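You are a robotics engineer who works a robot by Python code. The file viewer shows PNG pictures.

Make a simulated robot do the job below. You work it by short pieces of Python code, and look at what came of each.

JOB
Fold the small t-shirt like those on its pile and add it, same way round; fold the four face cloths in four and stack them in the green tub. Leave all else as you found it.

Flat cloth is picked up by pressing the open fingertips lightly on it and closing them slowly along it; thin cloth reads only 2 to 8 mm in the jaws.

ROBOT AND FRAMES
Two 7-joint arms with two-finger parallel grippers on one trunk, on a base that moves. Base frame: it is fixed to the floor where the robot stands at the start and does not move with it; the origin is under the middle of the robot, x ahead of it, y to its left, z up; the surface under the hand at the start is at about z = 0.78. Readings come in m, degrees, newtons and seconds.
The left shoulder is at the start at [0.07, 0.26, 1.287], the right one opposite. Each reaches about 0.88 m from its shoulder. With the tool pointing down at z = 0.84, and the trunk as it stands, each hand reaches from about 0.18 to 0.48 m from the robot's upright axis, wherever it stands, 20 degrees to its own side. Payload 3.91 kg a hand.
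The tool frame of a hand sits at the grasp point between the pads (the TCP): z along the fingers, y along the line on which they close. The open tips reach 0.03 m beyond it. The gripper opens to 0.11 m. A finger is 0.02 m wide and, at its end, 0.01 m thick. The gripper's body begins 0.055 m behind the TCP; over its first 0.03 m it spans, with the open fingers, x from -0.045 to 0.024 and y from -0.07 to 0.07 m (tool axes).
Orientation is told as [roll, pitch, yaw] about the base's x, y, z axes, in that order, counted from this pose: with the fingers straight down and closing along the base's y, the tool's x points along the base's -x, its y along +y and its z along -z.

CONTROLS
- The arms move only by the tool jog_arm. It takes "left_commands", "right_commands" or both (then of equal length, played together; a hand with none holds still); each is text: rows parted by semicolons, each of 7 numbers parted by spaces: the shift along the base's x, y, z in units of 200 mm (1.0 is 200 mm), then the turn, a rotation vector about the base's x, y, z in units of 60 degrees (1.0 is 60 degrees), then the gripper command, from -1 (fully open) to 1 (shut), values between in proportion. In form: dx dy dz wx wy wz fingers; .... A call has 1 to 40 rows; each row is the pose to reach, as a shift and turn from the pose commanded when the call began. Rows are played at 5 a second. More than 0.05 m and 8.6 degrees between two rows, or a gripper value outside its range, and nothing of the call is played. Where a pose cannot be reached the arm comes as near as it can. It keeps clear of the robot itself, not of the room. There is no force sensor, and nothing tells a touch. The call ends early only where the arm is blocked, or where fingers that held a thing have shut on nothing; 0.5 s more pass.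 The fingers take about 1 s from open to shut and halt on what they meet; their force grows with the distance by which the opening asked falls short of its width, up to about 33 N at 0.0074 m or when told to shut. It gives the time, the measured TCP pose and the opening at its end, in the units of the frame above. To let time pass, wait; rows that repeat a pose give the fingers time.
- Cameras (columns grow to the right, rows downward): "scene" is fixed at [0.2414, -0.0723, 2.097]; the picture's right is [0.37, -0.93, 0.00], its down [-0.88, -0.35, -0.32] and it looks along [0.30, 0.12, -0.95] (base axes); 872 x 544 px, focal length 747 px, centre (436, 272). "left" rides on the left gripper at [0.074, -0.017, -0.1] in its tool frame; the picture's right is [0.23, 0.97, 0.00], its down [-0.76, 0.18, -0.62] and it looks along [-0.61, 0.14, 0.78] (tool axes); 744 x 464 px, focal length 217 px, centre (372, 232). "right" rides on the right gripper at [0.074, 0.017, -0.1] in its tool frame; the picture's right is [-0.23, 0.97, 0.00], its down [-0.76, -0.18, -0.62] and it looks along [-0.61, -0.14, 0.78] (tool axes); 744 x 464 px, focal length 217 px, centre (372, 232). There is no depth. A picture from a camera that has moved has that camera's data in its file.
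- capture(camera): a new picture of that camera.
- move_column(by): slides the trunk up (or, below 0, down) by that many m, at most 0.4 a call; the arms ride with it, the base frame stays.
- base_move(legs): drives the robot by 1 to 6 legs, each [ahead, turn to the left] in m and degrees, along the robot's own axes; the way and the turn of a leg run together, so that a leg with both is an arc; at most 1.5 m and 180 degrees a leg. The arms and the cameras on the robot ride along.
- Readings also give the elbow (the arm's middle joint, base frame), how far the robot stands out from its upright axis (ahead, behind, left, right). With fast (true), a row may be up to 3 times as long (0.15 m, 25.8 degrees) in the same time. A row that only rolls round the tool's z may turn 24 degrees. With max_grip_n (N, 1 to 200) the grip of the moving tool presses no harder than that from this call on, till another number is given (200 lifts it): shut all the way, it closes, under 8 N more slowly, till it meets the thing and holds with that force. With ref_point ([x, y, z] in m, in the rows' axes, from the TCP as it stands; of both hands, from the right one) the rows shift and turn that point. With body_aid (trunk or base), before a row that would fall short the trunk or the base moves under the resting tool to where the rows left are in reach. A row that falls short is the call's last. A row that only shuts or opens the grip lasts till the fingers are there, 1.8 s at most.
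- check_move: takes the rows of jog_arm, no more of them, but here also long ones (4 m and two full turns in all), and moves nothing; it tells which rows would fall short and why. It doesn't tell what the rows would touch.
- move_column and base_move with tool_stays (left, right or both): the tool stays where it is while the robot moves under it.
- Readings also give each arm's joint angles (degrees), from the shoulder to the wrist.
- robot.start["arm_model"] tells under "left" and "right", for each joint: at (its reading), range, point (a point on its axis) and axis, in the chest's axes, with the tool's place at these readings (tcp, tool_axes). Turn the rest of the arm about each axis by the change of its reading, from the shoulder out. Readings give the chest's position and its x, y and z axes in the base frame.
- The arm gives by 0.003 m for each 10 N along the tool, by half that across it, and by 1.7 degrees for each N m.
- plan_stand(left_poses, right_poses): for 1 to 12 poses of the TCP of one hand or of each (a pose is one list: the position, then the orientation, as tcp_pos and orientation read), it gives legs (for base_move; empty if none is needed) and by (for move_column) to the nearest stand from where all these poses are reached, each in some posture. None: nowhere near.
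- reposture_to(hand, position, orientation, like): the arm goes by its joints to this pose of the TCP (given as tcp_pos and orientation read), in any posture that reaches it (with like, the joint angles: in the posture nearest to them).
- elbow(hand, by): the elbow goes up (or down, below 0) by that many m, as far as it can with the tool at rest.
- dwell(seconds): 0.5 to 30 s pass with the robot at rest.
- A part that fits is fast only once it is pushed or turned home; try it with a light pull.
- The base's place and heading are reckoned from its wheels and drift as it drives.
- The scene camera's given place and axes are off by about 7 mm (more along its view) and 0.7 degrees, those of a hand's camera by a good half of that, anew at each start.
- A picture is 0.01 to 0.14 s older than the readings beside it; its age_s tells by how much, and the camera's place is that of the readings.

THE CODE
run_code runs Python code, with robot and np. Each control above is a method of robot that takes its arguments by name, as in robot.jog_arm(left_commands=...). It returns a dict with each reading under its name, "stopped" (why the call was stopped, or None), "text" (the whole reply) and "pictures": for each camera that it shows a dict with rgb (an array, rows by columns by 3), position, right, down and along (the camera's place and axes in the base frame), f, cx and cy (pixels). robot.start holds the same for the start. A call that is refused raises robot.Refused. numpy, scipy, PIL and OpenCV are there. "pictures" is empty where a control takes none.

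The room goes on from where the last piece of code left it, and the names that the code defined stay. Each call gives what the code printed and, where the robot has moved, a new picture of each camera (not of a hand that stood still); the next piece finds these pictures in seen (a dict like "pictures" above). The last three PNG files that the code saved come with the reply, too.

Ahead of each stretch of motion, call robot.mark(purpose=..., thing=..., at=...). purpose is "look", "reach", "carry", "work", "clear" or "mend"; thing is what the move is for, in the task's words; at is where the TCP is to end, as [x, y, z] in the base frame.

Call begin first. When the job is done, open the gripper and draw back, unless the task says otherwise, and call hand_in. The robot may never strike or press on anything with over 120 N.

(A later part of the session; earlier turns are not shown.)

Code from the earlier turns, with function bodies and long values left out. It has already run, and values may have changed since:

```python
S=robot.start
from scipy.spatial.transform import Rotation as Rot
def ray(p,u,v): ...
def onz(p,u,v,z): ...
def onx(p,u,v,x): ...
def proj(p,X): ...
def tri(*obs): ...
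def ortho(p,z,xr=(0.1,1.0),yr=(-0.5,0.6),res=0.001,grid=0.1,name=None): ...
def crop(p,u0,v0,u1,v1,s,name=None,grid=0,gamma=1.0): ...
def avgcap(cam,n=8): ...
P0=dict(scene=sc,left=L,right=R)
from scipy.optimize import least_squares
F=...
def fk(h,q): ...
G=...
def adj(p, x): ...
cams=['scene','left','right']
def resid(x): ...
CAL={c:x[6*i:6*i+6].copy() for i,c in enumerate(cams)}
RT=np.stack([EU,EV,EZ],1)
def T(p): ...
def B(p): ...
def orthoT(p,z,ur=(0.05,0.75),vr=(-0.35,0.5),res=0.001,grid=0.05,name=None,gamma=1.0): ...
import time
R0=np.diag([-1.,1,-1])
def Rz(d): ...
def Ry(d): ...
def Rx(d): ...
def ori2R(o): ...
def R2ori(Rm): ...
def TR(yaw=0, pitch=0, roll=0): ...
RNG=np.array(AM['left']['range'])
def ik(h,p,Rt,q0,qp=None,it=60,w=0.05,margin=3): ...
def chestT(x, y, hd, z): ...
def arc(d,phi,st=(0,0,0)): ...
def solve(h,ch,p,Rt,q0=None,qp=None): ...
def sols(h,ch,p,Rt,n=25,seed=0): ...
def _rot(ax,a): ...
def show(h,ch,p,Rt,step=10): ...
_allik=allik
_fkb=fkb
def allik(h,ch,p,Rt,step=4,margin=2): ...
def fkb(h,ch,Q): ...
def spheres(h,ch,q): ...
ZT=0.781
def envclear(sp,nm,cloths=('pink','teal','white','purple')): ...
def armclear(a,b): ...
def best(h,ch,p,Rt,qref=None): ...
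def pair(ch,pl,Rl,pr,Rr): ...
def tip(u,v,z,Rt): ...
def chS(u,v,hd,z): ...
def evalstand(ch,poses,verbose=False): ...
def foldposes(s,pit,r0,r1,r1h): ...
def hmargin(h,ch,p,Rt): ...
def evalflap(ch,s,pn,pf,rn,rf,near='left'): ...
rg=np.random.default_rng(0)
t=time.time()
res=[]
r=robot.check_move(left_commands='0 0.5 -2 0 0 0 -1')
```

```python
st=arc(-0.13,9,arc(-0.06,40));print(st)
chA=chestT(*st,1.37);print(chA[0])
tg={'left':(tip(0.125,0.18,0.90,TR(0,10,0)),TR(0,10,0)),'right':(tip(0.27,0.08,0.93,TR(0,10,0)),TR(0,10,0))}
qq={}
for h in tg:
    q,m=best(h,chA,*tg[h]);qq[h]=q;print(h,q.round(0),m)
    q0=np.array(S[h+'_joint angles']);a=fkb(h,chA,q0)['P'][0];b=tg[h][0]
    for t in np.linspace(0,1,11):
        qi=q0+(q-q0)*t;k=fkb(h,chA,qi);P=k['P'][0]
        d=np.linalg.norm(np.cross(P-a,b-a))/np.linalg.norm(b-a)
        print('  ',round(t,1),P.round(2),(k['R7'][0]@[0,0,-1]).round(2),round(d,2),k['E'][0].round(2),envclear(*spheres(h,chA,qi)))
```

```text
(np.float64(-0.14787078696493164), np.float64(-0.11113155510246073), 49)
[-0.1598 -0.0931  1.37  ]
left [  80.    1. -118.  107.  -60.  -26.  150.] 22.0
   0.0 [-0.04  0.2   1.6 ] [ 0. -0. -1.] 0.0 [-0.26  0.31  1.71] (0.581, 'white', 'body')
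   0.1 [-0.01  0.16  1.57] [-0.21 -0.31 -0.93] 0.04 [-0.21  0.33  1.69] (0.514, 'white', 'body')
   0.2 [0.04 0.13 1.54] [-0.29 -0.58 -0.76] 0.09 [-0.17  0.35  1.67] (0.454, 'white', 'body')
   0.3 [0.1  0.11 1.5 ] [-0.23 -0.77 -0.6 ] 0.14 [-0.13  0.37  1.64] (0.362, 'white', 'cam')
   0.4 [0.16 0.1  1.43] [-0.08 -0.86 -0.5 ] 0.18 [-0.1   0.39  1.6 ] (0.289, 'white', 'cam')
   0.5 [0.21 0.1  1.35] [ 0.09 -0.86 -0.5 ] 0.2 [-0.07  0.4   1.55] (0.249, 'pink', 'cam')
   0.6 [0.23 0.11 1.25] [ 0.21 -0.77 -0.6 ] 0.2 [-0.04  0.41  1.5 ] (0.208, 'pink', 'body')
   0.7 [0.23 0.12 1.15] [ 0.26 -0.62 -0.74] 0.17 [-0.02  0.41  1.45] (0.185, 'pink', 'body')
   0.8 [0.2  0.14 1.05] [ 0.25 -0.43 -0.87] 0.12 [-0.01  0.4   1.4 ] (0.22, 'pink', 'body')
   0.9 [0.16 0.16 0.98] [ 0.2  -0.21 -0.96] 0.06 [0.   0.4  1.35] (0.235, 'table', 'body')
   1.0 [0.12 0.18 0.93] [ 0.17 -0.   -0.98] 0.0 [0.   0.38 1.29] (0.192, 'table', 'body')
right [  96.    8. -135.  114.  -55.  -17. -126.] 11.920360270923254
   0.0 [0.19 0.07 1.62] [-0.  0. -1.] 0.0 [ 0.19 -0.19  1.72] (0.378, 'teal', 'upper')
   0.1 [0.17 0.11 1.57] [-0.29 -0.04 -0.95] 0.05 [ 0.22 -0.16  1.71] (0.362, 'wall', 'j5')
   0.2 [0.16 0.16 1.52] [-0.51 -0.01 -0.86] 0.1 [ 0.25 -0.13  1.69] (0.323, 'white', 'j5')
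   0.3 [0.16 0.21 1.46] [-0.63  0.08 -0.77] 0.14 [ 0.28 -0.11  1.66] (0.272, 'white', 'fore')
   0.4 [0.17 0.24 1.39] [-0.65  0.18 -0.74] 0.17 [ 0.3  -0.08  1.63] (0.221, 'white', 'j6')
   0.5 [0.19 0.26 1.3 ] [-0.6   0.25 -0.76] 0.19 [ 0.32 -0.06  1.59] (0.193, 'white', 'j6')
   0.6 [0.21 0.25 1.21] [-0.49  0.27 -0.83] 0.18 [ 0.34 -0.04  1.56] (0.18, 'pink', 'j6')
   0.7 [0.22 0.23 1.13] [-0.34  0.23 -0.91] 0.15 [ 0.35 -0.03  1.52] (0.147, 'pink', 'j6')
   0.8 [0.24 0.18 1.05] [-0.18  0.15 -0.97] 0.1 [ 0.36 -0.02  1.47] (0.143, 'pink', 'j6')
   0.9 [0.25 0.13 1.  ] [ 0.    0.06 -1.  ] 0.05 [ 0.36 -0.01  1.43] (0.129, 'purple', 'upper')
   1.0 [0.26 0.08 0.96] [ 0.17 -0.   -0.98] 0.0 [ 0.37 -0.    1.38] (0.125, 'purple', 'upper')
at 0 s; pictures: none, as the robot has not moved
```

```python
def margin(Q): return np.minimum(np.minimum(Q-RNG[:,0],RNG[:,1]-Q).min(1),Q[:,3]-20)
def famA(Q): return (Q[:,5]<-30)&(np.abs(Q[:,2])<100)&(Q[:,0]<75)
def famB(Q): return (Q[:,2]<-60)&(Q[:,0]>50)&(Q[:,5]>-60)
def dp(h,ch,path,fam=None,q0=None,jump=30,step=4):
    Qs=[];prev=None;bk=[]
    for i,(p,Rt) in enumerate(path):
        Q=allik(h,ch[i] if isinstance(ch,list) else ch,p,Rt,step=step,margin=0)
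        if i==0 and fam is not None and len(Q): Q=Q[fam(Q)]
        if not len(Q):return None,-i-1
        m=margin(Q);c=np.maximum(0,20-m)**2*0.3+(Q[:,4]/20)**2*0.3
        if i==0:
            cost=c if q0 is None else c+((Q-q0)**2).sum(1)*0.05
        else:
            D=Q[:,None]-Qs[-1][None];M=(D**2).sum(2)*0.02+1e6*(np.abs(D).max(2)>jump)+cost[None]
            bk.append(M.argmin(1));cost=c+M.min(1)
            if cost.min()>1e6:return None,-i-1
        Qs.append(Q)
    j=cost.argmin();out=[Qs[-1][j]]
    for i in range(len(bk)-1,-1,-1): j=bk[i][j];out.append(Qs[i][j])
    out=np.array(out[::-1]);return out,float(margin(out).min())
def flappath(s,far,pit,roll,yaw=0,n=7):
    u,t0,t1,hh=(0.375,0.19,-0.02,0.085) if far else (0.125,0.125,0.055,0.035)
    out=[(tip(u,0.055+s*t0,0.83,TR(yaw,pit,0)),TR(yaw,pit,0))]
    for k in np.linspace(0,1,n):
        Rt=TR(yaw,pit,roll*s*k);out.append((tip(u,0.055+s*(t0+(t1-t0)*k),0.785+hh*np.sin(np.pi*k),Rt),Rt))
    out.append((out[-1][0]+[0,0,0.05],out[-1][1]))
    return out
def evalflap2(ch,s,pn,pf,rn,rf,fn,ff,near='left',yn=0,yf=0,v=False):
    far='right' if near=='left' else 'left'
    a,ma=dp(near,ch,flappath(s,0,pn,rn,yn),fn)
    if a is None:return -20,0,0
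    b,mb=dp(far,ch,flappath(s,1,pf,rf,yf),ff)
    if b is None:return -21,0,0
    ac=9;ec=9
    for qa,qb in list(zip(a,b))[1::2]:
        A_,B_=spheres(near,ch,qa),spheres(far,ch,qb);ac=min(ac,armclear(A_,B_)[0]);ec=min(ec,envclear(*A_)[0],envclear(*B_)[0])
    if v:print(a.round(0),b.round(0),sep='\n')
    return min(ma,mb),ac,ec
for s,rn,rf in ((1,35,40),(-1,20,25)):
    for pn,pf in ((0,0),(10,10),(15,20)):
        print(s,pn,pf,[np.round(evalflap2(chA,s,pn,pf,rn,rf,fn,ff),3).tolist() for fn in (famA,famB) for ff in (famA,famB)])
print(evalflap2(chA,1,10,10,35,40,famA,famA,v=True));print(evalflap2(chA,-1,15,20,20,25,famA,famA,v=True))
```

```text
1 0 0 [[-21, 0, 0], [-21, 0, 0], [-20, 0, 0], [-20, 0, 0]]
1 10 10 [[4.85, 0.085, 0.024], [-21, 0, 0], [-20, 0, 0], [-20, 0, 0]]
1 15 20 [[7.24, 0.091, 0.021], [7.24, 0.091, 0.021], [7.012, 0.091, 0.021], [7.012, 0.091, 0.021]]
-1 0 0 [[-21, 0, 0], [-21, 0, 0], [-20, 0, 0], [-20, 0, 0]]
-1 10 10 [[0.259, 0.064, 0.048], [-21, 0, 0], [-20, 0, 0], [-20, 0, 0]]
-1 15 20 [[3.619, 0.086, 0.045], [2.0, 0.086, 0.005], [-20, 0, 0], [-20, 0, 0]]
[[   3.   -5.  -34.  100.   -7.  -95.   -2.]
 [   3.   -3.  -34.   92.  -10.  -87.    2.]
 [   8.    1.  -47.   95.  -10.  -90.   14.]
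 [  14.    4.  -60.   97.   -5.  -94.   22.]
 [  19.    4.  -72.   96.   -3.  -98.   30.]
 [  24.    2.  -82.   93.   -3. -100.   38.]
 [  27.   -1.  -90.   87.   -4. -101.   46.]
 [  28.   -5.  -98.   79.   -2. -102.   50.]
 [  30.   -4.  -96.   88.   -1. -110.   46.]]
[[ 38.  -5. -24.  52. -21. -84.  86.]
 [ 40.  -5. -29.  40. -18. -73.  86.]
 [ 28.  -0. -18.  68. -30. -84.  90.]
 [ 20.  -2.  -4.  84. -42. -87.  90.]
 [ 15.  -6.  11.  93. -56. -86.  90.]
 [ 10.  -7.  22.  97. -66. -78.  90.]
 [  4.  -2.  24.  96. -63. -63.  86.]
 [ -3.   5.  20.  90. -55. -44.  82.]
 [ -2.   9.  18.  99. -65. -47.  98.]]
(4.850237622534692, 0.085, 0.024)
[[ 11.  -9. -77.  91. -18. -90.  54.]
 [ 13.  -9. -82.  83. -17. -82.  58.]
 [ 11.  -8. -73.  88. -29. -83.  62.]
 [  9.  -7. -64.  91. -42. -83.  66.]
 [  8.  -8. -56.  91. -57. -81.  74.]
 [ 13.  -6. -57.  90. -67. -73.  86.]
 [ 18.  -2. -63.  89. -63. -63.  90.]
 [ 26.   3. -74.  87. -55. -50.  94.]
 [ 33.   2. -78.  95. -67. -49. 114.]]
[[ -15.   13.    4.  116.   -2.  -87.   46.]
 [ -16.   16.   -1.  108.   -1.  -79.   50.]
 [  -8.   22.  -13.  113.    1.  -92.   58.]
 [   1.   24.  -22.  113.    3. -103.   62.]
 [   8.   22.  -28.  109.    0. -110.   66.]
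 [  15.   19.  -34.  100.   -2. -111.   70.]
 [  21.   14.  -39.   86.   -4. -108.   74.]
 [  27.    8.  -44.   66.   -6. -102.   78.]
 [  27.   10.  -42.   77.   -4. -111.   74.]]
(3.619474769234131, 0.086, 0.045)
at 0 s; pictures: none, as the robot has not moved
```

```python
def flappath(s,far,pit,roll,yaw=0,n=5,pit1=None):
    u,t0,t1,hh=(0.375,0.19,-0.02,0.08) if far else (0.125,0.125,0.055,0.035)
    out=[];pit1=pit if pit1 is None else pit1
    for k in np.linspace(0,1,n):
        Rt=TR(yaw,pit+(pit1-pit)*k,roll*s*k);out.append((tip(u,0.055+s*(t0+(t1-t0)*k),0.785+hh*np.sin(np.pi*k),Rt),Rt))
    return out
def ev(ch,s,pn,pf,rn,rf):
    a,ma=dp('left',ch,flappath(s,0,pn,rn),famA,jump=40,step=5)
    if a is None or ma<3:return -20,0,0
    b,mb=dp('right',ch,flappath(s,1,pf,rf),famA,jump=40,step=5)
    if b is None:return -21,0,0
    ac=min(armclear(spheres('left',ch,qa),spheres('right',ch,qb))[0] for qa,qb in list(zip(a,b))[::2])
    return ma,mb,ac
rg=np.random.default_rng(1);t=time.time();res=[]
while time.time()-t<45:
    u,v,hd,z=rg.uniform(-0.25,-0.08),rg.uniform(-0.2,0.0),rg.uniform(25,58),rg.uniform(1.28,1.41)
    ch=chS(u,v,hd,z)
    a=ev(ch,1,10,15,35,35)
    if min(a[:2])<5:continue
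    b=ev(ch,-1,10,15,25,25)
    res.append((min(*a[:2],*b[:2],a[2]*200,b[2]*200),a,b,(u,v,hd,z)))
res.sort(key=lambda r:-r[0]);print(len(res))
for r in res[:15]:print(np.round(r[1],3),np.round(r[2],3),np.round(r[3],3))
```

```text
926
[11.791 12.076  0.091] [10.189 11.406  0.086] [-0.15  -0.025 30.004  1.405]
[11.531 10.108  0.091] [11.405 10.3    0.086] [-0.154 -0.044 31.438  1.398]
[10.165 10.545  0.091] [10.057 11.387  0.086] [-0.154 -0.019 27.863  1.399]
[10.399 14.146  0.091] [ 9.982 10.567  0.086] [-0.141 -0.014 29.281  1.403]
[15.721 15.931  0.091] [10.845  9.781  0.086] [-0.148 -0.07  39.366  1.407]
[ 9.753 10.594  0.091] [10.702 11.969  0.086] [-0.136 -0.007 26.201  1.409]
[11.501 11.45   0.091] [ 9.658 11.972  0.086] [-0.151 -0.018 28.772  1.405]
[15.994 12.396  0.091] [10.546  9.604  0.086] [-0.157 -0.079 39.855  1.403]
[10.693 15.523  0.091] [ 9.315 10.118  0.086] [-0.144 -0.014 30.389  1.401]
[14.112 14.88   0.091] [ 9.26  11.3    0.086] [-0.157 -0.052 36.811  1.41 ]
[14.127  8.939  0.091] [10.554 12.029  0.086] [-0.153 -0.042 32.44   1.41 ]
[9.477 8.809 0.091] [12.459 10.467  0.086] [-0.144 -0.032 28.352  1.399]
[11.25  18.868  0.091] [8.776 9.592 0.086] [-0.128 -0.007 32.426  1.407]
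[ 8.731 11.143  0.091] [10.506 11.11   0.086] [-0.142 -0.008 26.09   1.4  ]
[11.232 12.667  0.091] [12.882  8.728  0.086] [-0.14  -0.052 33.381  1.397]
at 0 s; pictures: none, as the robot has not moved
```

```python
robot.mark(purpose='reach',thing='small t-shirt',at=B([0.125,0.18,0.81]).round(3).tolist())
r=robot.base_move(legs=[[-0.158,40]]);print(r['text'])
r=robot.move_column(by=0.113);print(r['text'])
ST=r
```

```text
clock: 2.9
left_tcp_pos: [-0.0116, 0.2356, 1.5152]
left_orientation: [-0.1, 0.1, 40.4]
left_finger_gap: 0.11
left_joint angles: [162.3, 19.2, -121.8, 93.0, 82.2, 115.2, -42.1]
left_elbow: [-0.229, 0.35, 1.63]
right_tcp_pos: [0.2115, 0.1002, 1.5392]
right_orientation: [0.1, 0.0, 40.5]
right_finger_gap: 0.11
right_joint angles: [164.0, 10.7, -139.4, 76.0, 66.3, 110.0, -76.9]
right_elbow: [0.206, -0.16, 1.641]
trunk travel left (down, up): [-0.797, 0.143]
robot x, y, heading: [-0.1452, -0.0531, 40.2]
stands out: [0.43, 0.28, 0.44, 0.39]
chest position: [-0.1447, -0.0511, 1.2867]
chest axes: [[0.7605, 0.6494, -0.0003], [-0.6494, 0.7605, 0.0], [0.0003, 0.0002, 1.0]]
clock: 4.8
left_tcp_pos: [-0.0112, 0.2361, 1.6279]
left_orientation: [-0.1, 0.1, 40.4]
left_finger_gap: 0.11
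left_joint angles: [162.3, 19.2, -122.0, 92.9, 82.0, 115.2, -42.4]
left_elbow: [-0.229, 0.35, 1.743]
right_tcp_pos: [0.2111, 0.1002, 1.652]
right_orientation: [0.1, 0.0, 40.5]
right_finger_gap: 0.11
right_joint angles: [164.1, 10.7, -139.4, 76.0, 66.2, 110.0, -77.0]
right_elbow: [0.205, -0.16, 1.754]
trunk travel left (down, up): [-0.91, 0.03]
robot x, y, heading: [-0.1452, -0.0531, 40.2]
stands out: [0.43, 0.28, 0.44, 0.39]
chest position: [-0.1447, -0.0511, 1.3993]
chest axes: [[0.7605, 0.6494, -0.0003], [-0.6494, 0.7605, 0.0], [0.0002, 0.0002, 1.0]]
at 5 s; pictures: scene, right, left
```

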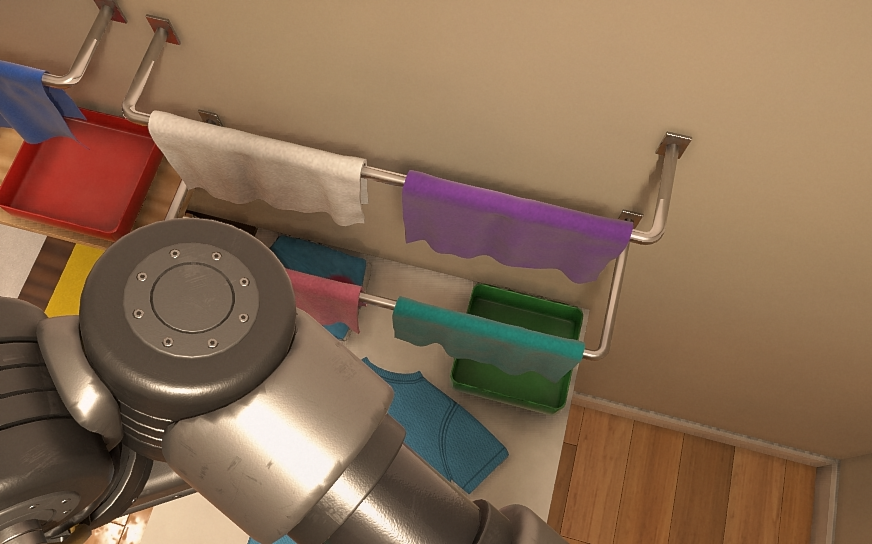

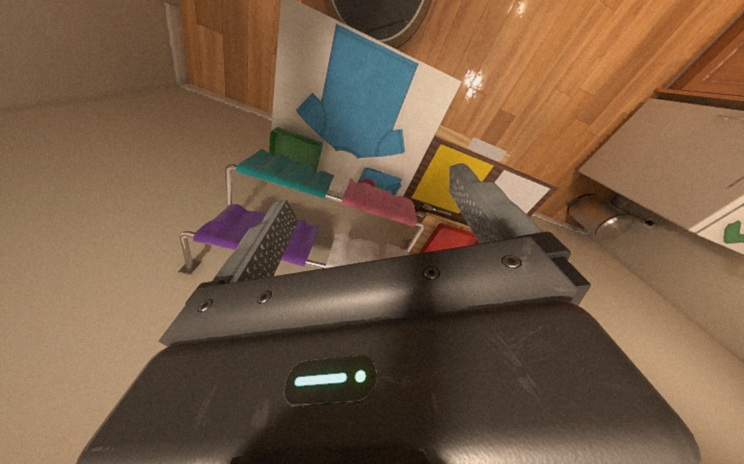

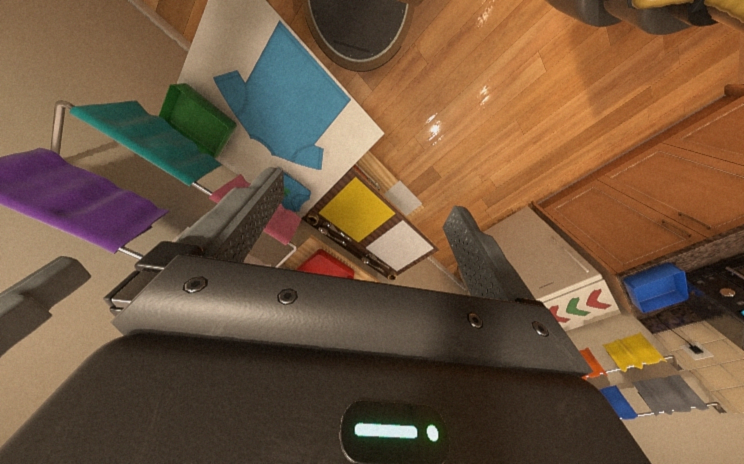

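```python
def cal(p,c): return adj(p,CAL[c])
P1={c:avgcap(c,4) for c in cams};C1={c:cal(P1[c],c) for c in cams}
_=orthoT(C1['left'],0.781,name='a.png',res=0.0008);_=orthoT(C1['right'],0.781,name='b.png',res=0.0008)
crop(P1['scene'],430,260,630,430,6,'c.png',grid=20,gamma=0.7)
def chest(r=None):
    r=ST if r is None else r
    A=np.array(r['chest axes']).T
    A=Rot.from_matrix(A).as_matrix()
    return T(r['chest position']),RT.T@A
def tool(h,r=None):
    r=ST if r is None else r
    return T(r[h+'_tcp_pos']),RT.T@ori2R(r[h+'_orientation'])
ch=chest();print(ch)
for h in ('left','right'): print(fkb(h,ch,ST[h+'_joint angles'])['P'],tool(h)[0])
tg={'left':(tip(0.125,0.17,0.87,TR(0,15,0)),TR(0,15,0)),'right':(tip(0.36,0.2,0.88,TR(0,25,0)),TR(0,25,0))}
for h in tg:
    Q,m=dp(h,ch,[tg[h]],famA);q=Q[0];qq[h]=q;print(h,q.round(0),m)
    q0=np.array(ST[h+'_joint angles']);a=fkb(h,ch,q0)['P'][0];b=tg[h][0]
    for t in np.linspace(0,1,11):
        qi=q0+(q-q0)*t;k=fkb(h,ch,qi);P=k['P'][0]
        d=np.linalg.norm(np.cross(P-a,b-a))/np.linalg.norm(b-a)
        print('  ',round(t,1),P.round(2),(k['R7'][0]@[0,0,-1]).round(2),round(d,2),k['E'][0].round(2),envclear(*spheres(h,ch,qi)))
```

```text
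(array([-0.1497, -0.0339,  1.3993]), array([[ 0.831 , -0.5562,  0.0002],
       [ 0.5562,  0.831 ,  0.0002],
       [-0.0003, -0.    ,  1.    ]]))
[[0.0163 0.2357 1.6276]] [0.0164 0.2358 1.6279]
[[0.2212 0.0746 1.6519]] [0.2213 0.0749 1.652 ]
left [ -0.   5. -46. 111.  -1. -93.  14.] 22.344440331138728
   0.0 [0.02 0.24 1.63] [-0. -0. -1.] 0.0 [-0.19  0.37  1.74] (0.553, 'white', 'body')
   0.1 [0.04 0.17 1.59] [-0.34 -0.45 -0.83] 0.06 [-0.11  0.42  1.7 ] (0.487, 'white', 'body')
   0.2 [0.07 0.12 1.6 ] [-0.51 -0.76 -0.39] 0.12 [-0.04  0.45  1.63] (0.401, 'white', 'fore')
   0.3 [0.12 0.1  1.61] [-0.44 -0.89  0.14] 0.17 [0.01 0.47 1.54] (0.328, 'white', 'j5')
   0.4 [0.21 0.11 1.61] [-0.13 -0.82  0.56] 0.22 [0.04 0.48 1.45] (0.277, 'white', 'j6')
   0.5 [0.29 0.14 1.56] [ 0.3  -0.62  0.73] 0.28 [0.04 0.47 1.34] (0.204, 'white', 'cam')
   0.6 [0.36 0.18 1.45] [ 0.71 -0.37  0.6 ] 0.32 [0.03 0.45 1.24] (0.165, 'pink', 'cam')
   0.7 [0.39 0.2  1.31] [ 0.96 -0.15  0.23] 0.33 [-0.01  0.41  1.16] (0.115, 'pink', 'finger')
   0.8 [0.36 0.21 1.15] [ 0.97 -0.01 -0.26] 0.27 [-0.07  0.36  1.09] (0.083, 'pink', 'finger')
   0.9 [0.26 0.2  1.  ] [ 0.71  0.03 -0.7 ] 0.16 [-0.15  0.3   1.04] (0.191, 'pink', 'finger')
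   1.0 [0.12 0.17 0.9 ] [ 0.26  0.   -0.97] 0.0 [-0.23  0.24  1.02] (0.161, 'table', 'body')
right [ 28.   5. -52.  82.  -0. -93.  82.] 22.135626646335567
   0.0 [0.22 0.07 1.65] [-0.  0. -1.] 0.0 [ 0.19 -0.18  1.75] (0.368, 'wall', 'j5')
   0.1 [0.18 0.16 1.61] [-0.46  0.11 -0.88] 0.1 [ 0.25 -0.13  1.72] (0.326, 'wall', 'j5')
   0.2 [0.14 0.24 1.6 ] [-0.8   0.23 -0.55] 0.18 [ 0.3  -0.09  1.66] (0.294, 'white', 'fore')
   0.3 [0.14 0.31 1.6 ] [-0.91  0.39 -0.12] 0.24 [ 0.34 -0.06  1.6 ] (0.226, 'white', 'fore')
   0.4 [0.18 0.37 1.59] [-0.77  0.58  0.26] 0.29 [ 0.37 -0.03  1.52] (0.16, 'purple', 'upper')
   0.5 [0.25 0.43 1.55] [-0.42  0.78  0.47] 0.33 [ 0.38 -0.02  1.44] (0.116, 'purple', 'upper')
   0.6 [0.33 0.46 1.47] [0.01 0.91 0.42] 0.35 [ 0.37 -0.02  1.35] (0.115, 'purple', 'upper')
   0.7 [0.4  0.45 1.34] [0.39 0.91 0.14] 0.34 [ 0.36 -0.02  1.27] (0.073, 'teal', 'upper')
   0.8 [0.42 0.41 1.18] [ 0.6   0.75 -0.28] 0.27 [ 0.32 -0.04  1.19] (0.023, 'pink', 'body')
   0.9 [0.41 0.32 1.03] [ 0.61  0.42 -0.67] 0.16 [ 0.28 -0.07  1.13] (0.049, 'pink', 'finger')
   1.0 [0.35 0.2  0.91] [ 0.42  0.   -0.91] 0.0 [ 0.22 -0.11  1.07] (0.128, 'pink', 'body')
at 5 s; pictures: a.png, b.png, c.png
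```

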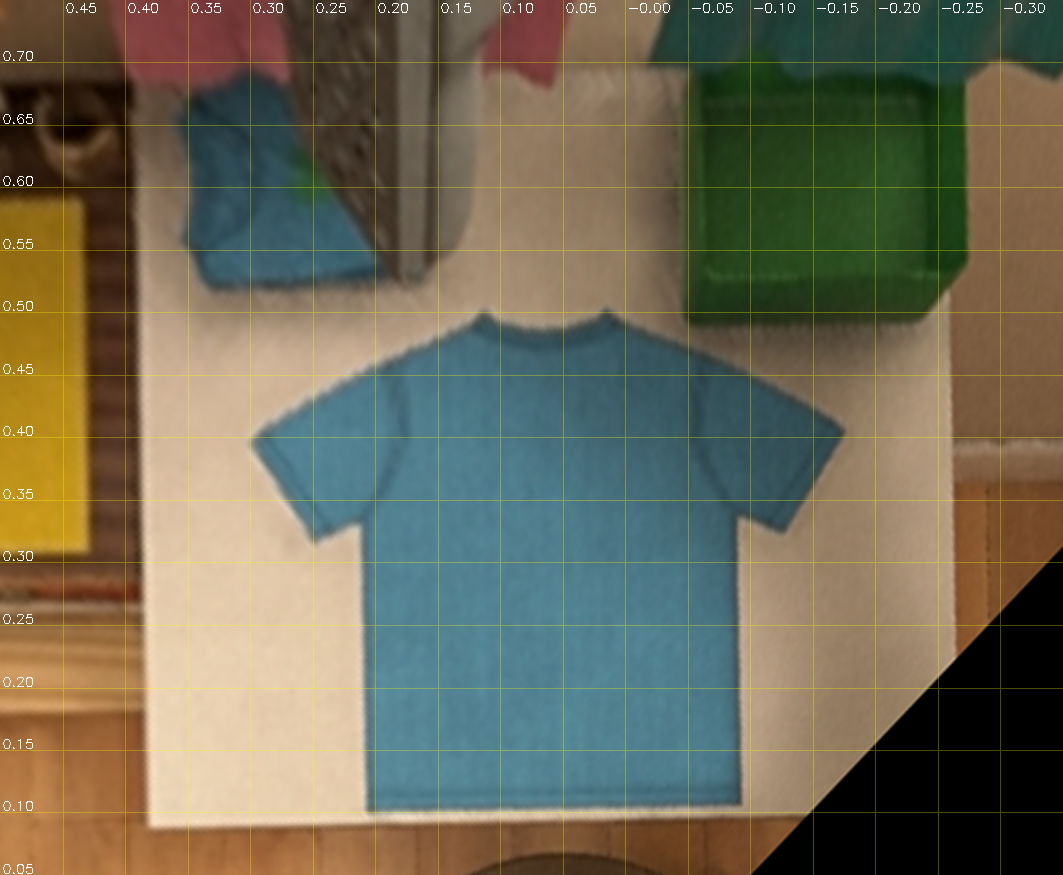

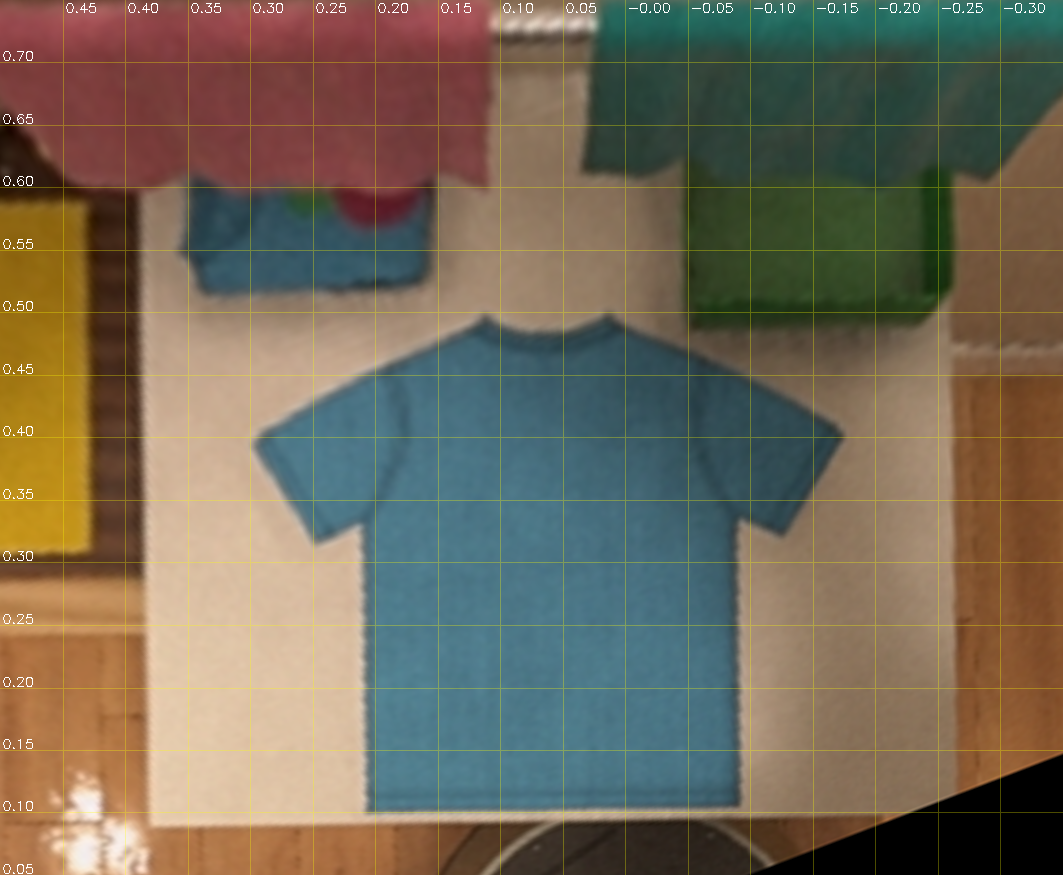

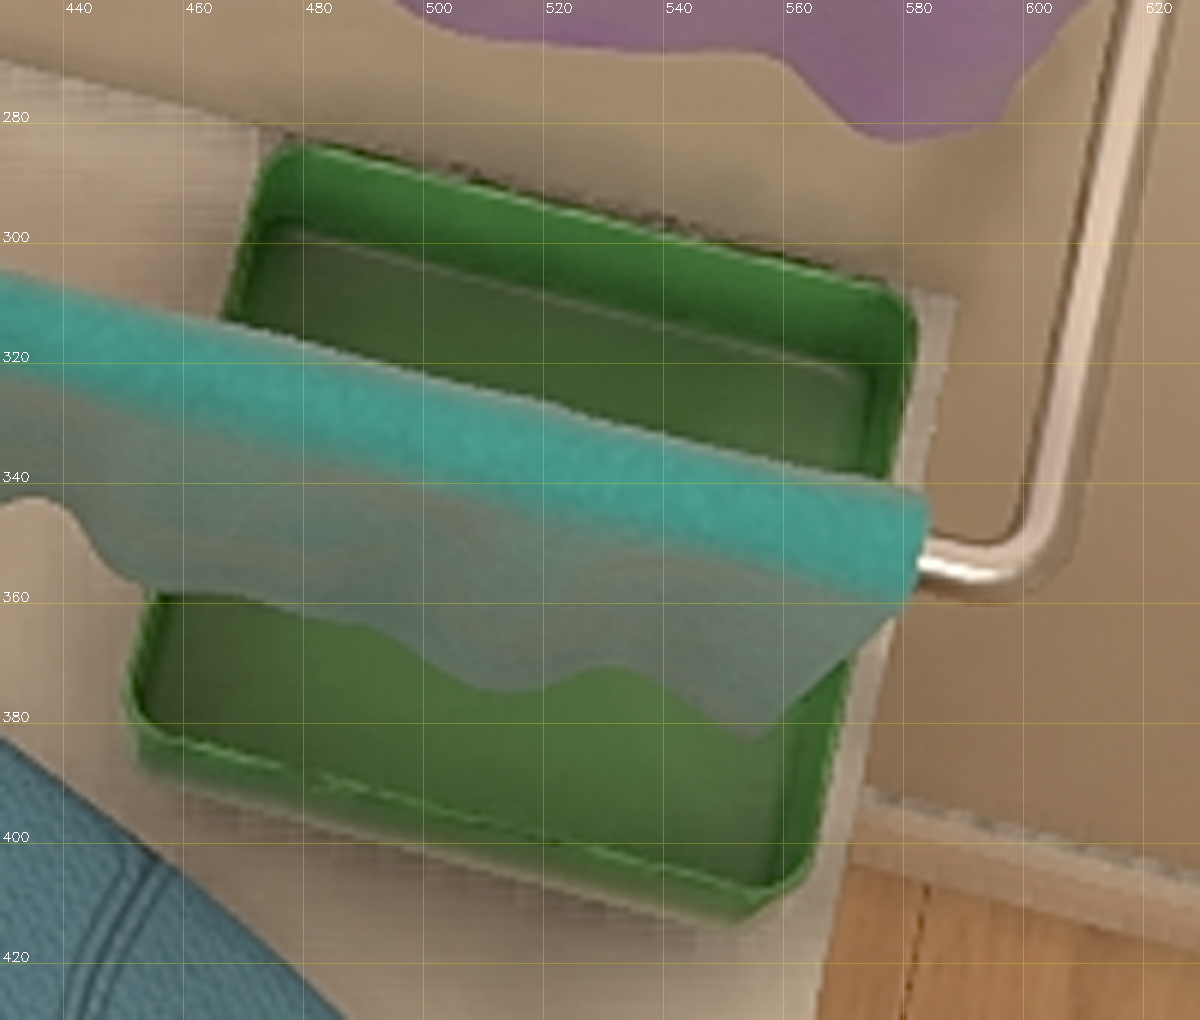

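```python
# frames: the scene camera keeps the first table frame; the robot's own one is corrected for wheel drift
RT0=RT.copy();OFF=np.zeros(3)
def setdrift(th,off):
    global RT,OFF
    RT=Rz(th);OFF=np.array(off,float)
def T(p): return np.asarray(p,float)@RT+OFF
def B(p): return (np.asarray(p,float)-OFF)@RT.T
def tcam(p,c):
    q=adj(p,CAL[c]);Rm,off=(RT0,0) if c=='scene' else (RT,OFF)
    q['position']=q['position']@Rm+off
    for k in ('right','down','along'):q[k]=q[k]@Rm
    return q
def orth(p,z=0.781,ur=(0.05,0.72),vr=(-0.3,0.42),res=0.0007,grid=0.05,name=None,gamma=1.0):
    q=dict(p)
    if gamma!=1: q['rgb']=(255*(p['rgb']/255.)**gamma).astype(np.uint8)
    return ortho(q,z,ur,vr,res,grid,name)
def fitdrift(obs,ref):
    # obs: points as now measured (table frame), ref: where they are
    obs=np.array(obs);ref=np.array(ref);a,b=obs-obs.mean(0),ref-ref.mean(0)
    th=np.arctan2((a[:,0]*b[:,1]-a[:,1]*b[:,0]).sum(),(a*b).sum());M=Rz(np.degrees(th))
    t=np.r_[ref.mean(0),0]-M@np.r_[obs.mean(0),0]
    th0=np.degrees(np.arctan2(RT[1,0],RT[0,0]))
    setdrift(th0-np.degrees(th),M@OFF+t);print('drift',np.degrees(th),OFF,'res',np.abs(obs@M[:2,:2].T+t[:2]-ref).max())
fitdrift([(0.499,0.112),(0.5,0.014),(0.101,0.206),(0.089,0.381),(0.395,0.299),(0.403,-0.175)],[(0.4994,0.1055),(0.4997,0.0057),(0.101,0.203),(0.0923,0.3764),(0.3966,0.293),(0.3995,-0.1823)])
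ch=chest()
def repost(h,p,Rt,q):
    global ST
    ST=robot.reposture_to(hand=h,position=B(p).tolist(),orientation=R2ori(RT@Rt).tolist(),like=[float(a) for a in q]);print(ST['text'])
Rt=TR(0,15,0);p=tip(0.125,0.17,0.87,Rt);Q,m=dp('left',ch,[(p,Rt)],famA);print(Q,m)
robot.mark(purpose='reach',thing='small t-shirt',at=B(p).round(3).tolist())
repost('left',p,Rt,Q[0])
```

```text
drift -0.5669652335876268 [-0.0011 -0.0027  0.    ] res 0.0011094061760743013
[[ -0.602    5.4534 -45.8405 111.6248  -0.8059 -92.6561  14.    ]] 22.343862750589835
clock: 13.1
left_tcp_pos: [0.096, 0.1868, 0.8988]
left_orientation: [0.1, -15.1, 7.2]
left_finger_gap: 0.11
left_joint angles: [-0.6, 5.4, -45.4, 111.6, -2.3, -92.6, 15.0]
left_elbow: [-0.256, 0.214, 1.02]
right_tcp_pos: [0.2112, 0.1001, 1.6524]
right_orientation: [0.1, 0.0, 40.5]
right_finger_gap: 0.11
right_joint angles: [164.0, 10.7, -139.3, 75.9, 66.0, 110.1, -77.1]
right_elbow: [0.206, -0.16, 1.754]
trunk travel left (down, up): [-0.91, 0.03]
robot x, y, heading: [-0.145, -0.053, 40.2]
stands out: [0.43, 0.28, 0.35, 0.39]
chest position: [-0.1449, -0.0511, 1.3992]
chest axes: [[0.7605, 0.6494, 0.0], [-0.6494, 0.7605, -0.0001], [-0.0001, 0.0, 1.0]]
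at 13 s; pictures: scene, left
```

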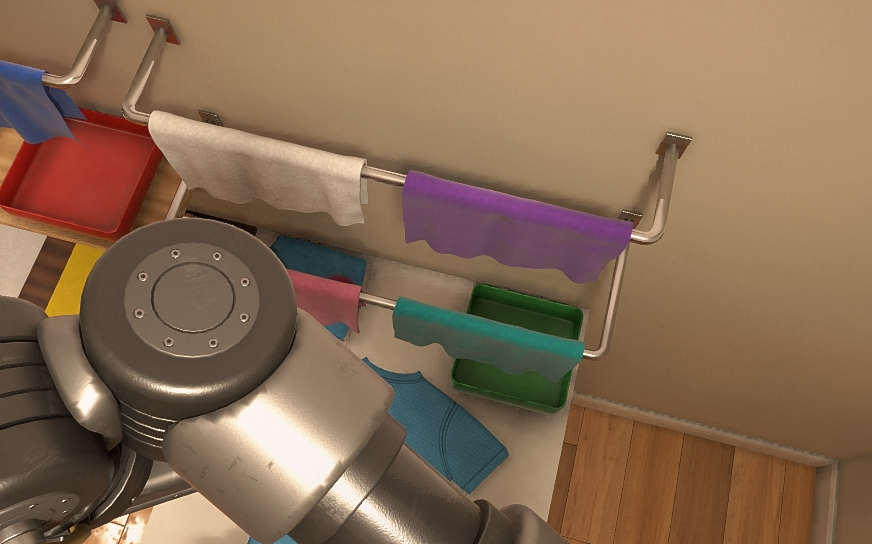

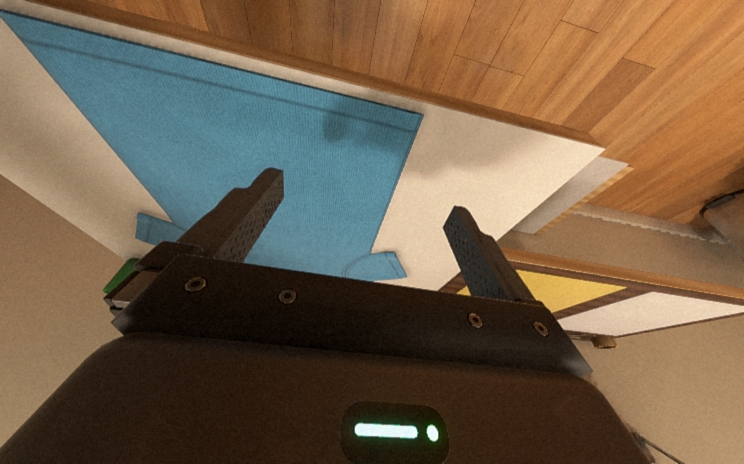

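```python
ch=chest();h='right';q0=np.array(ST[h+'_joint angles']);sl=spheres('left',ch,ST['left_joint angles'])
for (u,v,z,pit) in ((0.36,0.2,0.87,15),(0.33,0.15,0.86,15),(0.3,0.1,0.86,15),(0.33,0.18,0.85,10),(0.3,0.05,0.86,20)):
    Rt=TR(0,pit,0);p=tip(u,v,z,Rt);Q,m=dp(h,ch,[(p,Rt)],famA)
    if Q is None:print('none');continue
    q=Q[0];cl=[envclear(*spheres(h,ch,q0+(q-q0)*t)) for t in np.linspace(0,1,31)]
    print(u,v,z,pit,q.round(0),round(m),min(cl),armclear(sl,spheres(h,ch,q)))
```

```text
0.36 0.2 0.87 15 [ 26.  -1. -37.  77.  -2. -93.  70.] 22 (0.003, 'pink', 'body') (0.08, 'body', 'cam')
0.33 0.15 0.86 15 [ 18.   4. -39.  89.   0. -95.  70.] 20 (0.025, 'pink', 'body') (0.05, 'body', 'cam')
0.3 0.1 0.86 15 [ 12.  10. -41. 100.   3. -98.  70.] 17 (0.05, 'pink', 'body') (0.02, 'body', 'cam')
0.33 0.18 0.85 10 [ 20.  -2. -33.  80.  -1. -94.  66.] 21 (0.013, 'pink', 'body') (0.062, 'body', 'cam')
0.3 0.05 0.86 20 [  9.  19. -46. 108.   2. -97.  78.] 18 (0.047, 'teal', 'upper') (0.034, 'body', 'cam')
at 13 s; pictures: none, as the robot has not moved
```

```python
Rt=TR(0,18,0);p=tip(0.3,0.03,0.865,Rt);Q,m=dp('right',ch,[(p,Rt)],famA);print(Q,m,armclear(sl,spheres('right',ch,Q[0])))
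robot.mark(purpose='reach',thing='small t-shirt',at=B(p).round(3).tolist())
repost('right',p,Rt,Q[0])
```

```text
[[  4.6537  18.0186 -38.2935 110.7173  -1.2681 -97.5628  74.    ]] 17.43715479768845 (0.05, 'body', 'cam')
clock: 20.6
left_tcp_pos: [0.0956, 0.1863, 0.8988]
left_orientation: [0.2, -15.1, 7.2]
left_finger_gap: 0.11
left_joint angles: [-0.6, 5.5, -45.6, 111.5, -2.4, -92.4, 15.3]
left_elbow: [-0.257, 0.214, 1.021]
right_tcp_pos: [0.286, 0.0695, 0.8935]
right_orientation: [-0.1, -18.2, 7.5]
right_finger_gap: 0.11
right_joint angles: [5.0, 18.4, -39.1, 110.6, -0.3, -97.4, 73.6]
right_elbow: [0.185, -0.244, 1.038]
trunk travel left (down, up): [-0.91, 0.03]
robot x, y, heading: [-0.145, -0.053, 40.2]
stands out: [0.46, 0.28, 0.35, 0.44]
chest position: [-0.1446, -0.0511, 1.4]
chest axes: [[0.7605, 0.6494, -0.0001], [-0.6494, 0.7605, 0.0001], [0.0001, 0.0, 1.0]]
at 21 s; pictures: scene, right
```

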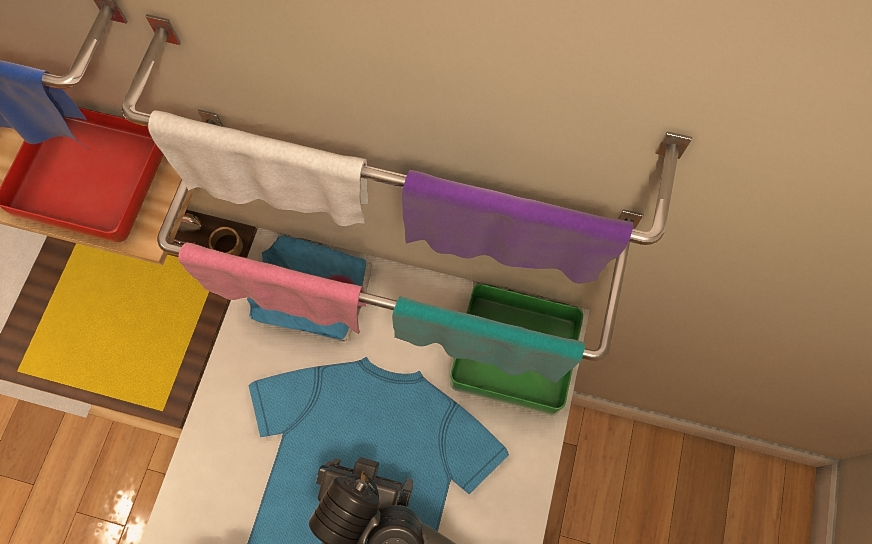

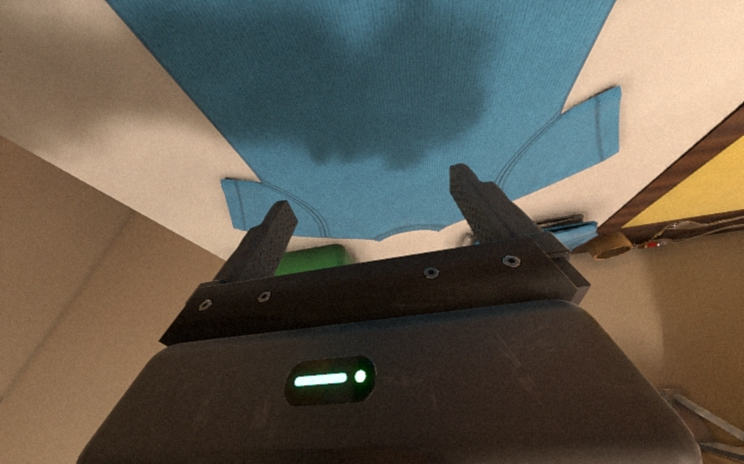

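```python
P2={c:avgcap(c,6) for c in cams};C2={c:tcam(P2[c],c) for c in cams}
crop(P2['right'],420,70,680,290,5,'a.png',grid=20,gamma=0.7)
crop(P2['right'],190,150,470,290,5,'b.png',grid=20,gamma=0.7)
crop(P2['left'],330,80,630,300,4,'c.png',grid=20,gamma=0.7)
```

```text
at 21 s; pictures: a.png, b.png, c.png
```

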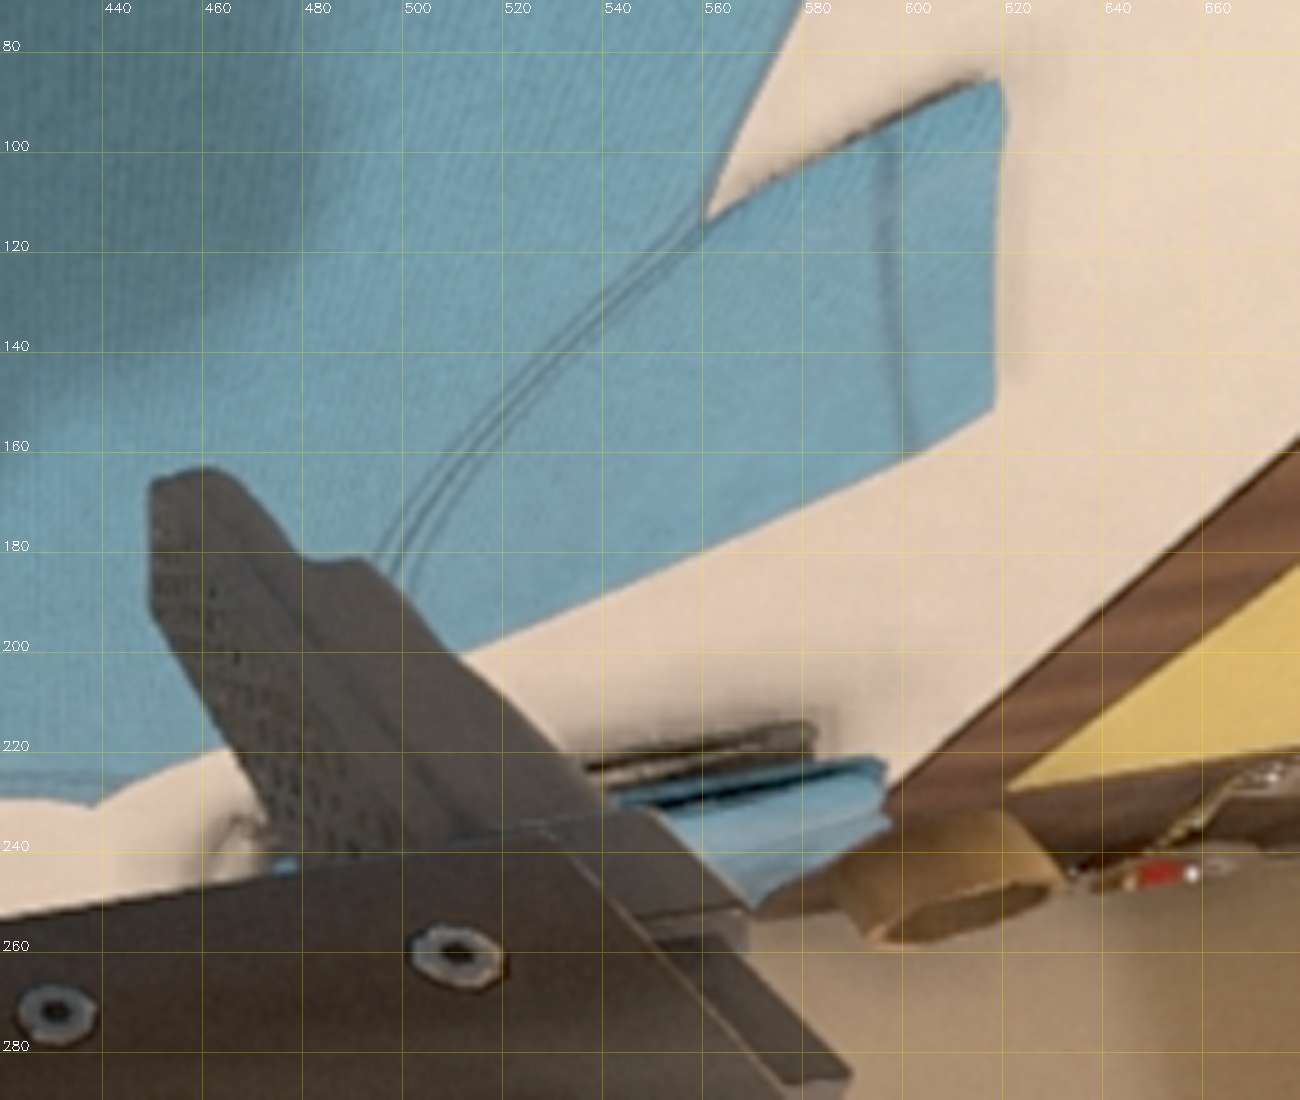

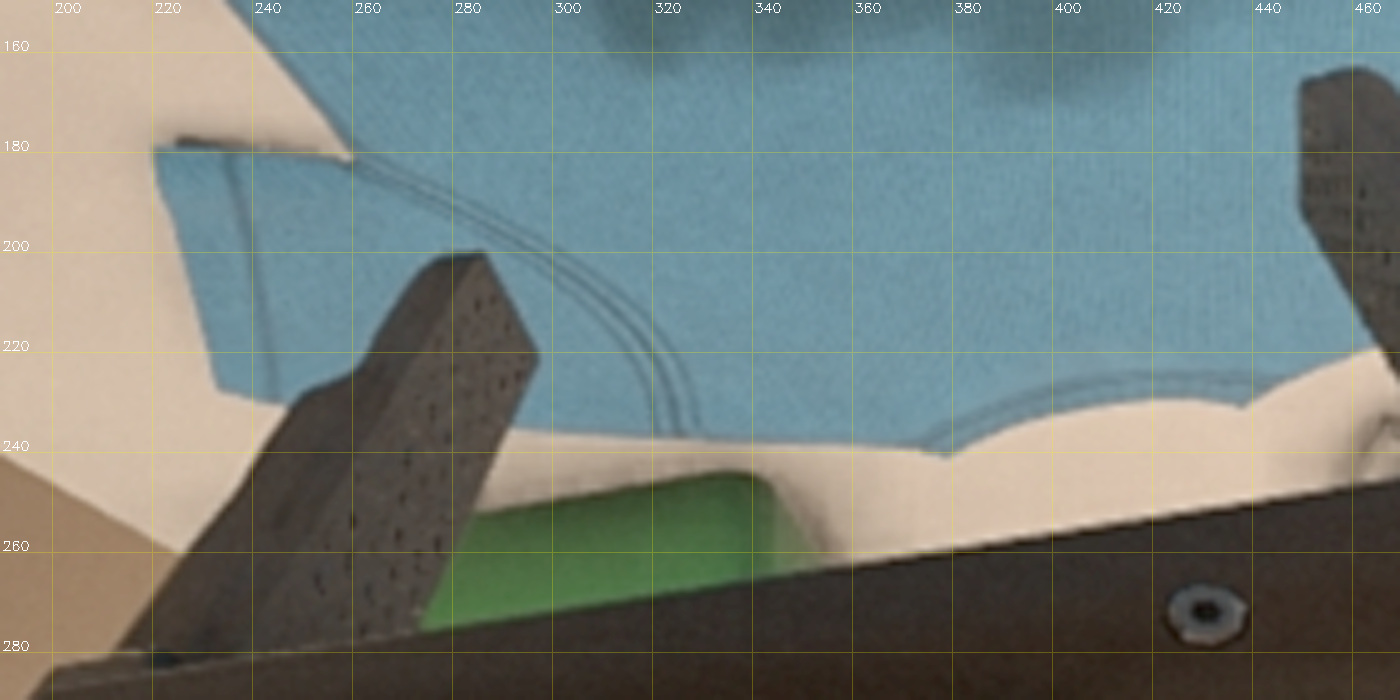

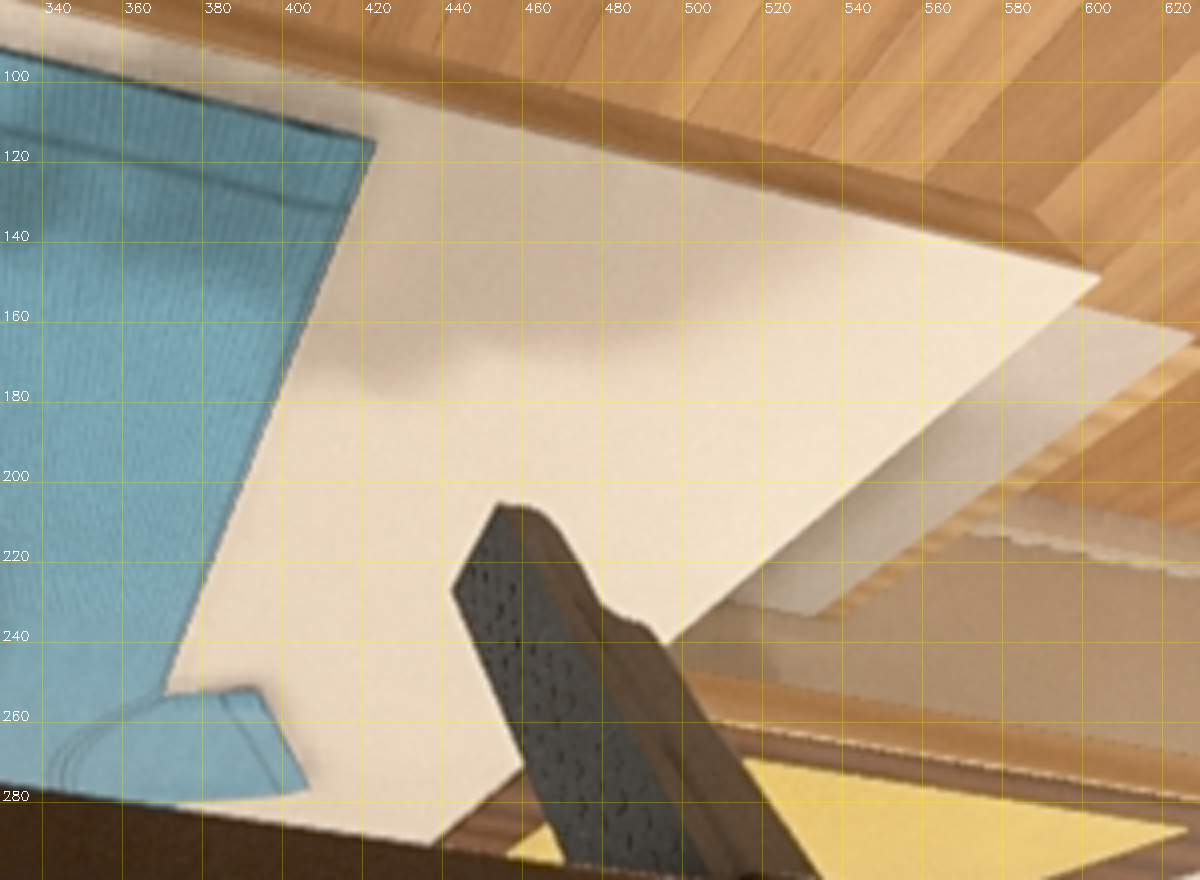

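```python
OBS=[]  # (picture, camera, stand, point, uv, sigma)
for k,v in F.items():
    for c,uv in v.items(): OBS.append((P0[c],c,0,k,uv,0.6))
for k,v in G.items():
    for c,uv in v.items(): OBS.append((P0[c],c,0,k,uv,1.0))
for k,uv in dict(slLlow=(619.5,85),slLtip=(618.5,151.5),pitL=(560.5,114),neckL=(438,231),neckR=(378.7,241),slRlow=(220,178.5),slRtip=(233,227),pitR=(259.5,181)).items(): OBS.append((P2['right'],'right',1,k,uv,0.8))
for k,uv in dict(hemL=(423.7,114.7),tabL=(605,148.5),pitL=(370.5,253),slLlow=(393.7,251),slLtip=(407,277)).items(): OBS.append((P2['left'],'left',1,k,uv,0.8))
def nominal(c,p): return p
RT1,OFF1=RT.copy(),OFF.copy()
# corners as read off the rectified pictures of stand 1
for c,d in (('left',dict(hemL=(0.1005,0.2065),tabL=(0.088,0.382),neckL=(0.5005,0.1125),neckR=(0.502,0.015),slLtip=(0.395,0.300),slRtip=(0.405,-0.176))),('right',dict(hemL=(0.0995,0.2065),tabL=(0.0895,0.3795),neckL=(0.497,0.112),neckR=(0.498,0.013),slLtip=(0.394,0.298),slRtip=(0.402,-0.1745)))):
    for k,xy in d.items(): OBS.append((P1[c],c,1,k,tuple(proj(C1[c],RT0@np.r_[xy,0.781])),0.6))
FT={'right':[((0.01,0.055),(449.5,165.5)),((-0.01,0.055),(449.5,191)),((0.01,-0.055),(286.5,199.5)),((-0.01,-0.055),(297.5,221))],'left':[((0.01,0.055),(454,205)),((-0.01,0.055),(442.5,227))]}
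for h in FT:
    for (a,b),uv in FT[h]: print(h,proj(adj(P2[h],CAL[h]),np.array(ST[h+'_tcp_pos'])+ori2R(ST[h+'_orientation'])@[a,b,0.03]).round(1),uv)
names=sorted({o[3] for o in OBS})
def camS(p,c,s,x):
    q=adj(p,x[6*cams.index(c):6*cams.index(c)+6]);Rm,off=(RT0,0) if (c=='scene' or s==0) else (Rz(x[18]),np.r_[x[19:21],0])
    q['position']=q['position']@Rm+off
    for k in ('right','down','along'):q[k]=q[k]@Rm
    return q
xa=np.r_[np.concatenate([CAL[c] for c in cams]),7.27,OFF[:2],0.78]
X0=[]
for n in names:
    ob=[(camS(o[0],o[1],o[2],xa),*o[4]) for o in OBS if o[3]==n];X0.append(tri(*ob)[0])
xb=np.r_[xa,np.concatenate(X0)]
def resid2(x):
    r=[];cc={}
    for p,c,s,n,uv,sg in OBS:
        if id(p) not in cc: cc[id(p)]=camS(p,c,s,x)
        j=22+3*names.index(n);r+=list((proj(cc[id(p)],x[j:j+3])-uv)/sg)
    for n in names:
        j=22+3*names.index(n)
        if n=='tabL': r.append((x[j+2]-x[21])/0.0002)
        elif n in F: r.append((x[j+2]-x[21]-0.003)/0.002)
    r+=list(x[:3]/[.007,.007,.012])+list(x[3:6]/np.radians(.7))
    for i in (1,2): r+=list(x[6*i:6*i+3]/.003)+list(x[6*i+3:6*i+6]/np.radians(.4))
    for h in FT:
        i=cams.index(h);q=adj(P2[h],x[6*i:6*i+6])
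        for (a,b),uv in FT[h]: r+=list((proj(q,np.array(ST[h+'_tcp_pos'])+ori2R(ST[h+'_orientation'])@[a,b,0.03])-uv)/2.0)
    return np.array(r)
sol=least_squares(resid2,xb);x=sol.x;print(np.abs(resid2(x)).max(),np.sqrt(np.mean(resid2(x)**2)))
cov=np.linalg.inv(sol.jac.T@sol.jac)
for i,c in enumerate(cams): print(c,x[6*i:6*i+3],np.degrees(x[6*i+3:6*i+6]))
print(x[18:22],np.sqrt(cov[21,21]))
for j,n in enumerate(names):print(n,x[22+3*j:25+3*j])
```

```text
right [452.7 169.7] (449.5, 165.5)
right [452.6 197. ] (449.5, 191)
right [291.7 203.2] (286.5, 199.5)
right [303.5 225.5] (297.5, 221)
left [453.5 206.1] (454, 205)
left [441.4 228.8] (442.5, 227)
1.5587545683311228 0.4256957451331932
scene [-0.0019 -0.002   0.0001] [ 1.0911 -0.1799 -0.2486]
left [-0.0004  0.0003  0.0042] [ 0.3111 -0.0872  0.322 ]
right [0.002  0.0039 0.    ] [ 0.2852  0.3242 -0.4171]
[ 7.2904  0.0003 -0.0031  0.7786] 0.0012597894964437703
hemL [0.1019 0.2043 0.7821]
neckL [0.5001 0.1069 0.7808]
neckR [0.5008 0.0081 0.7806]
pileNL [0.5094 0.3244 0.8072]
pileNR [0.5129 0.1503 0.8168]
pinkR_back [0.5093 0.0806 1.089 ]
pinkR_bot [0.4767 0.0869 1.0481]
pinkR_rail [0.4939 0.0769 1.1842]
pitL [0.3329 0.2077 0.7817]
pitR [ 0.3339 -0.0946  0.7815]
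purpL_bot [0.5547 0.0295 1.2472]
slLlow [0.3168 0.2439 0.7824]
slLtip [0.3964 0.2947 0.7822]
slRlow [ 0.3196 -0.1304  0.7823]
slRtip [ 0.4008 -0.1807  0.7808]
tabL [0.0921 0.3794 0.7786]
tealL_bot [0.4834 0.0332 1.056 ]
tealL_rail [0.4923 0.0284 1.1888]
tealR_rail [ 0.4917 -0.2165  1.1909]
whiteR_back [0.5802 0.083  1.2792]
whiteR_bot [0.563  0.0844 1.2589]
whiteR_rail [0.5687 0.0766 1.3866]
at 21 s; pictures: none, as the robot has not moved
```

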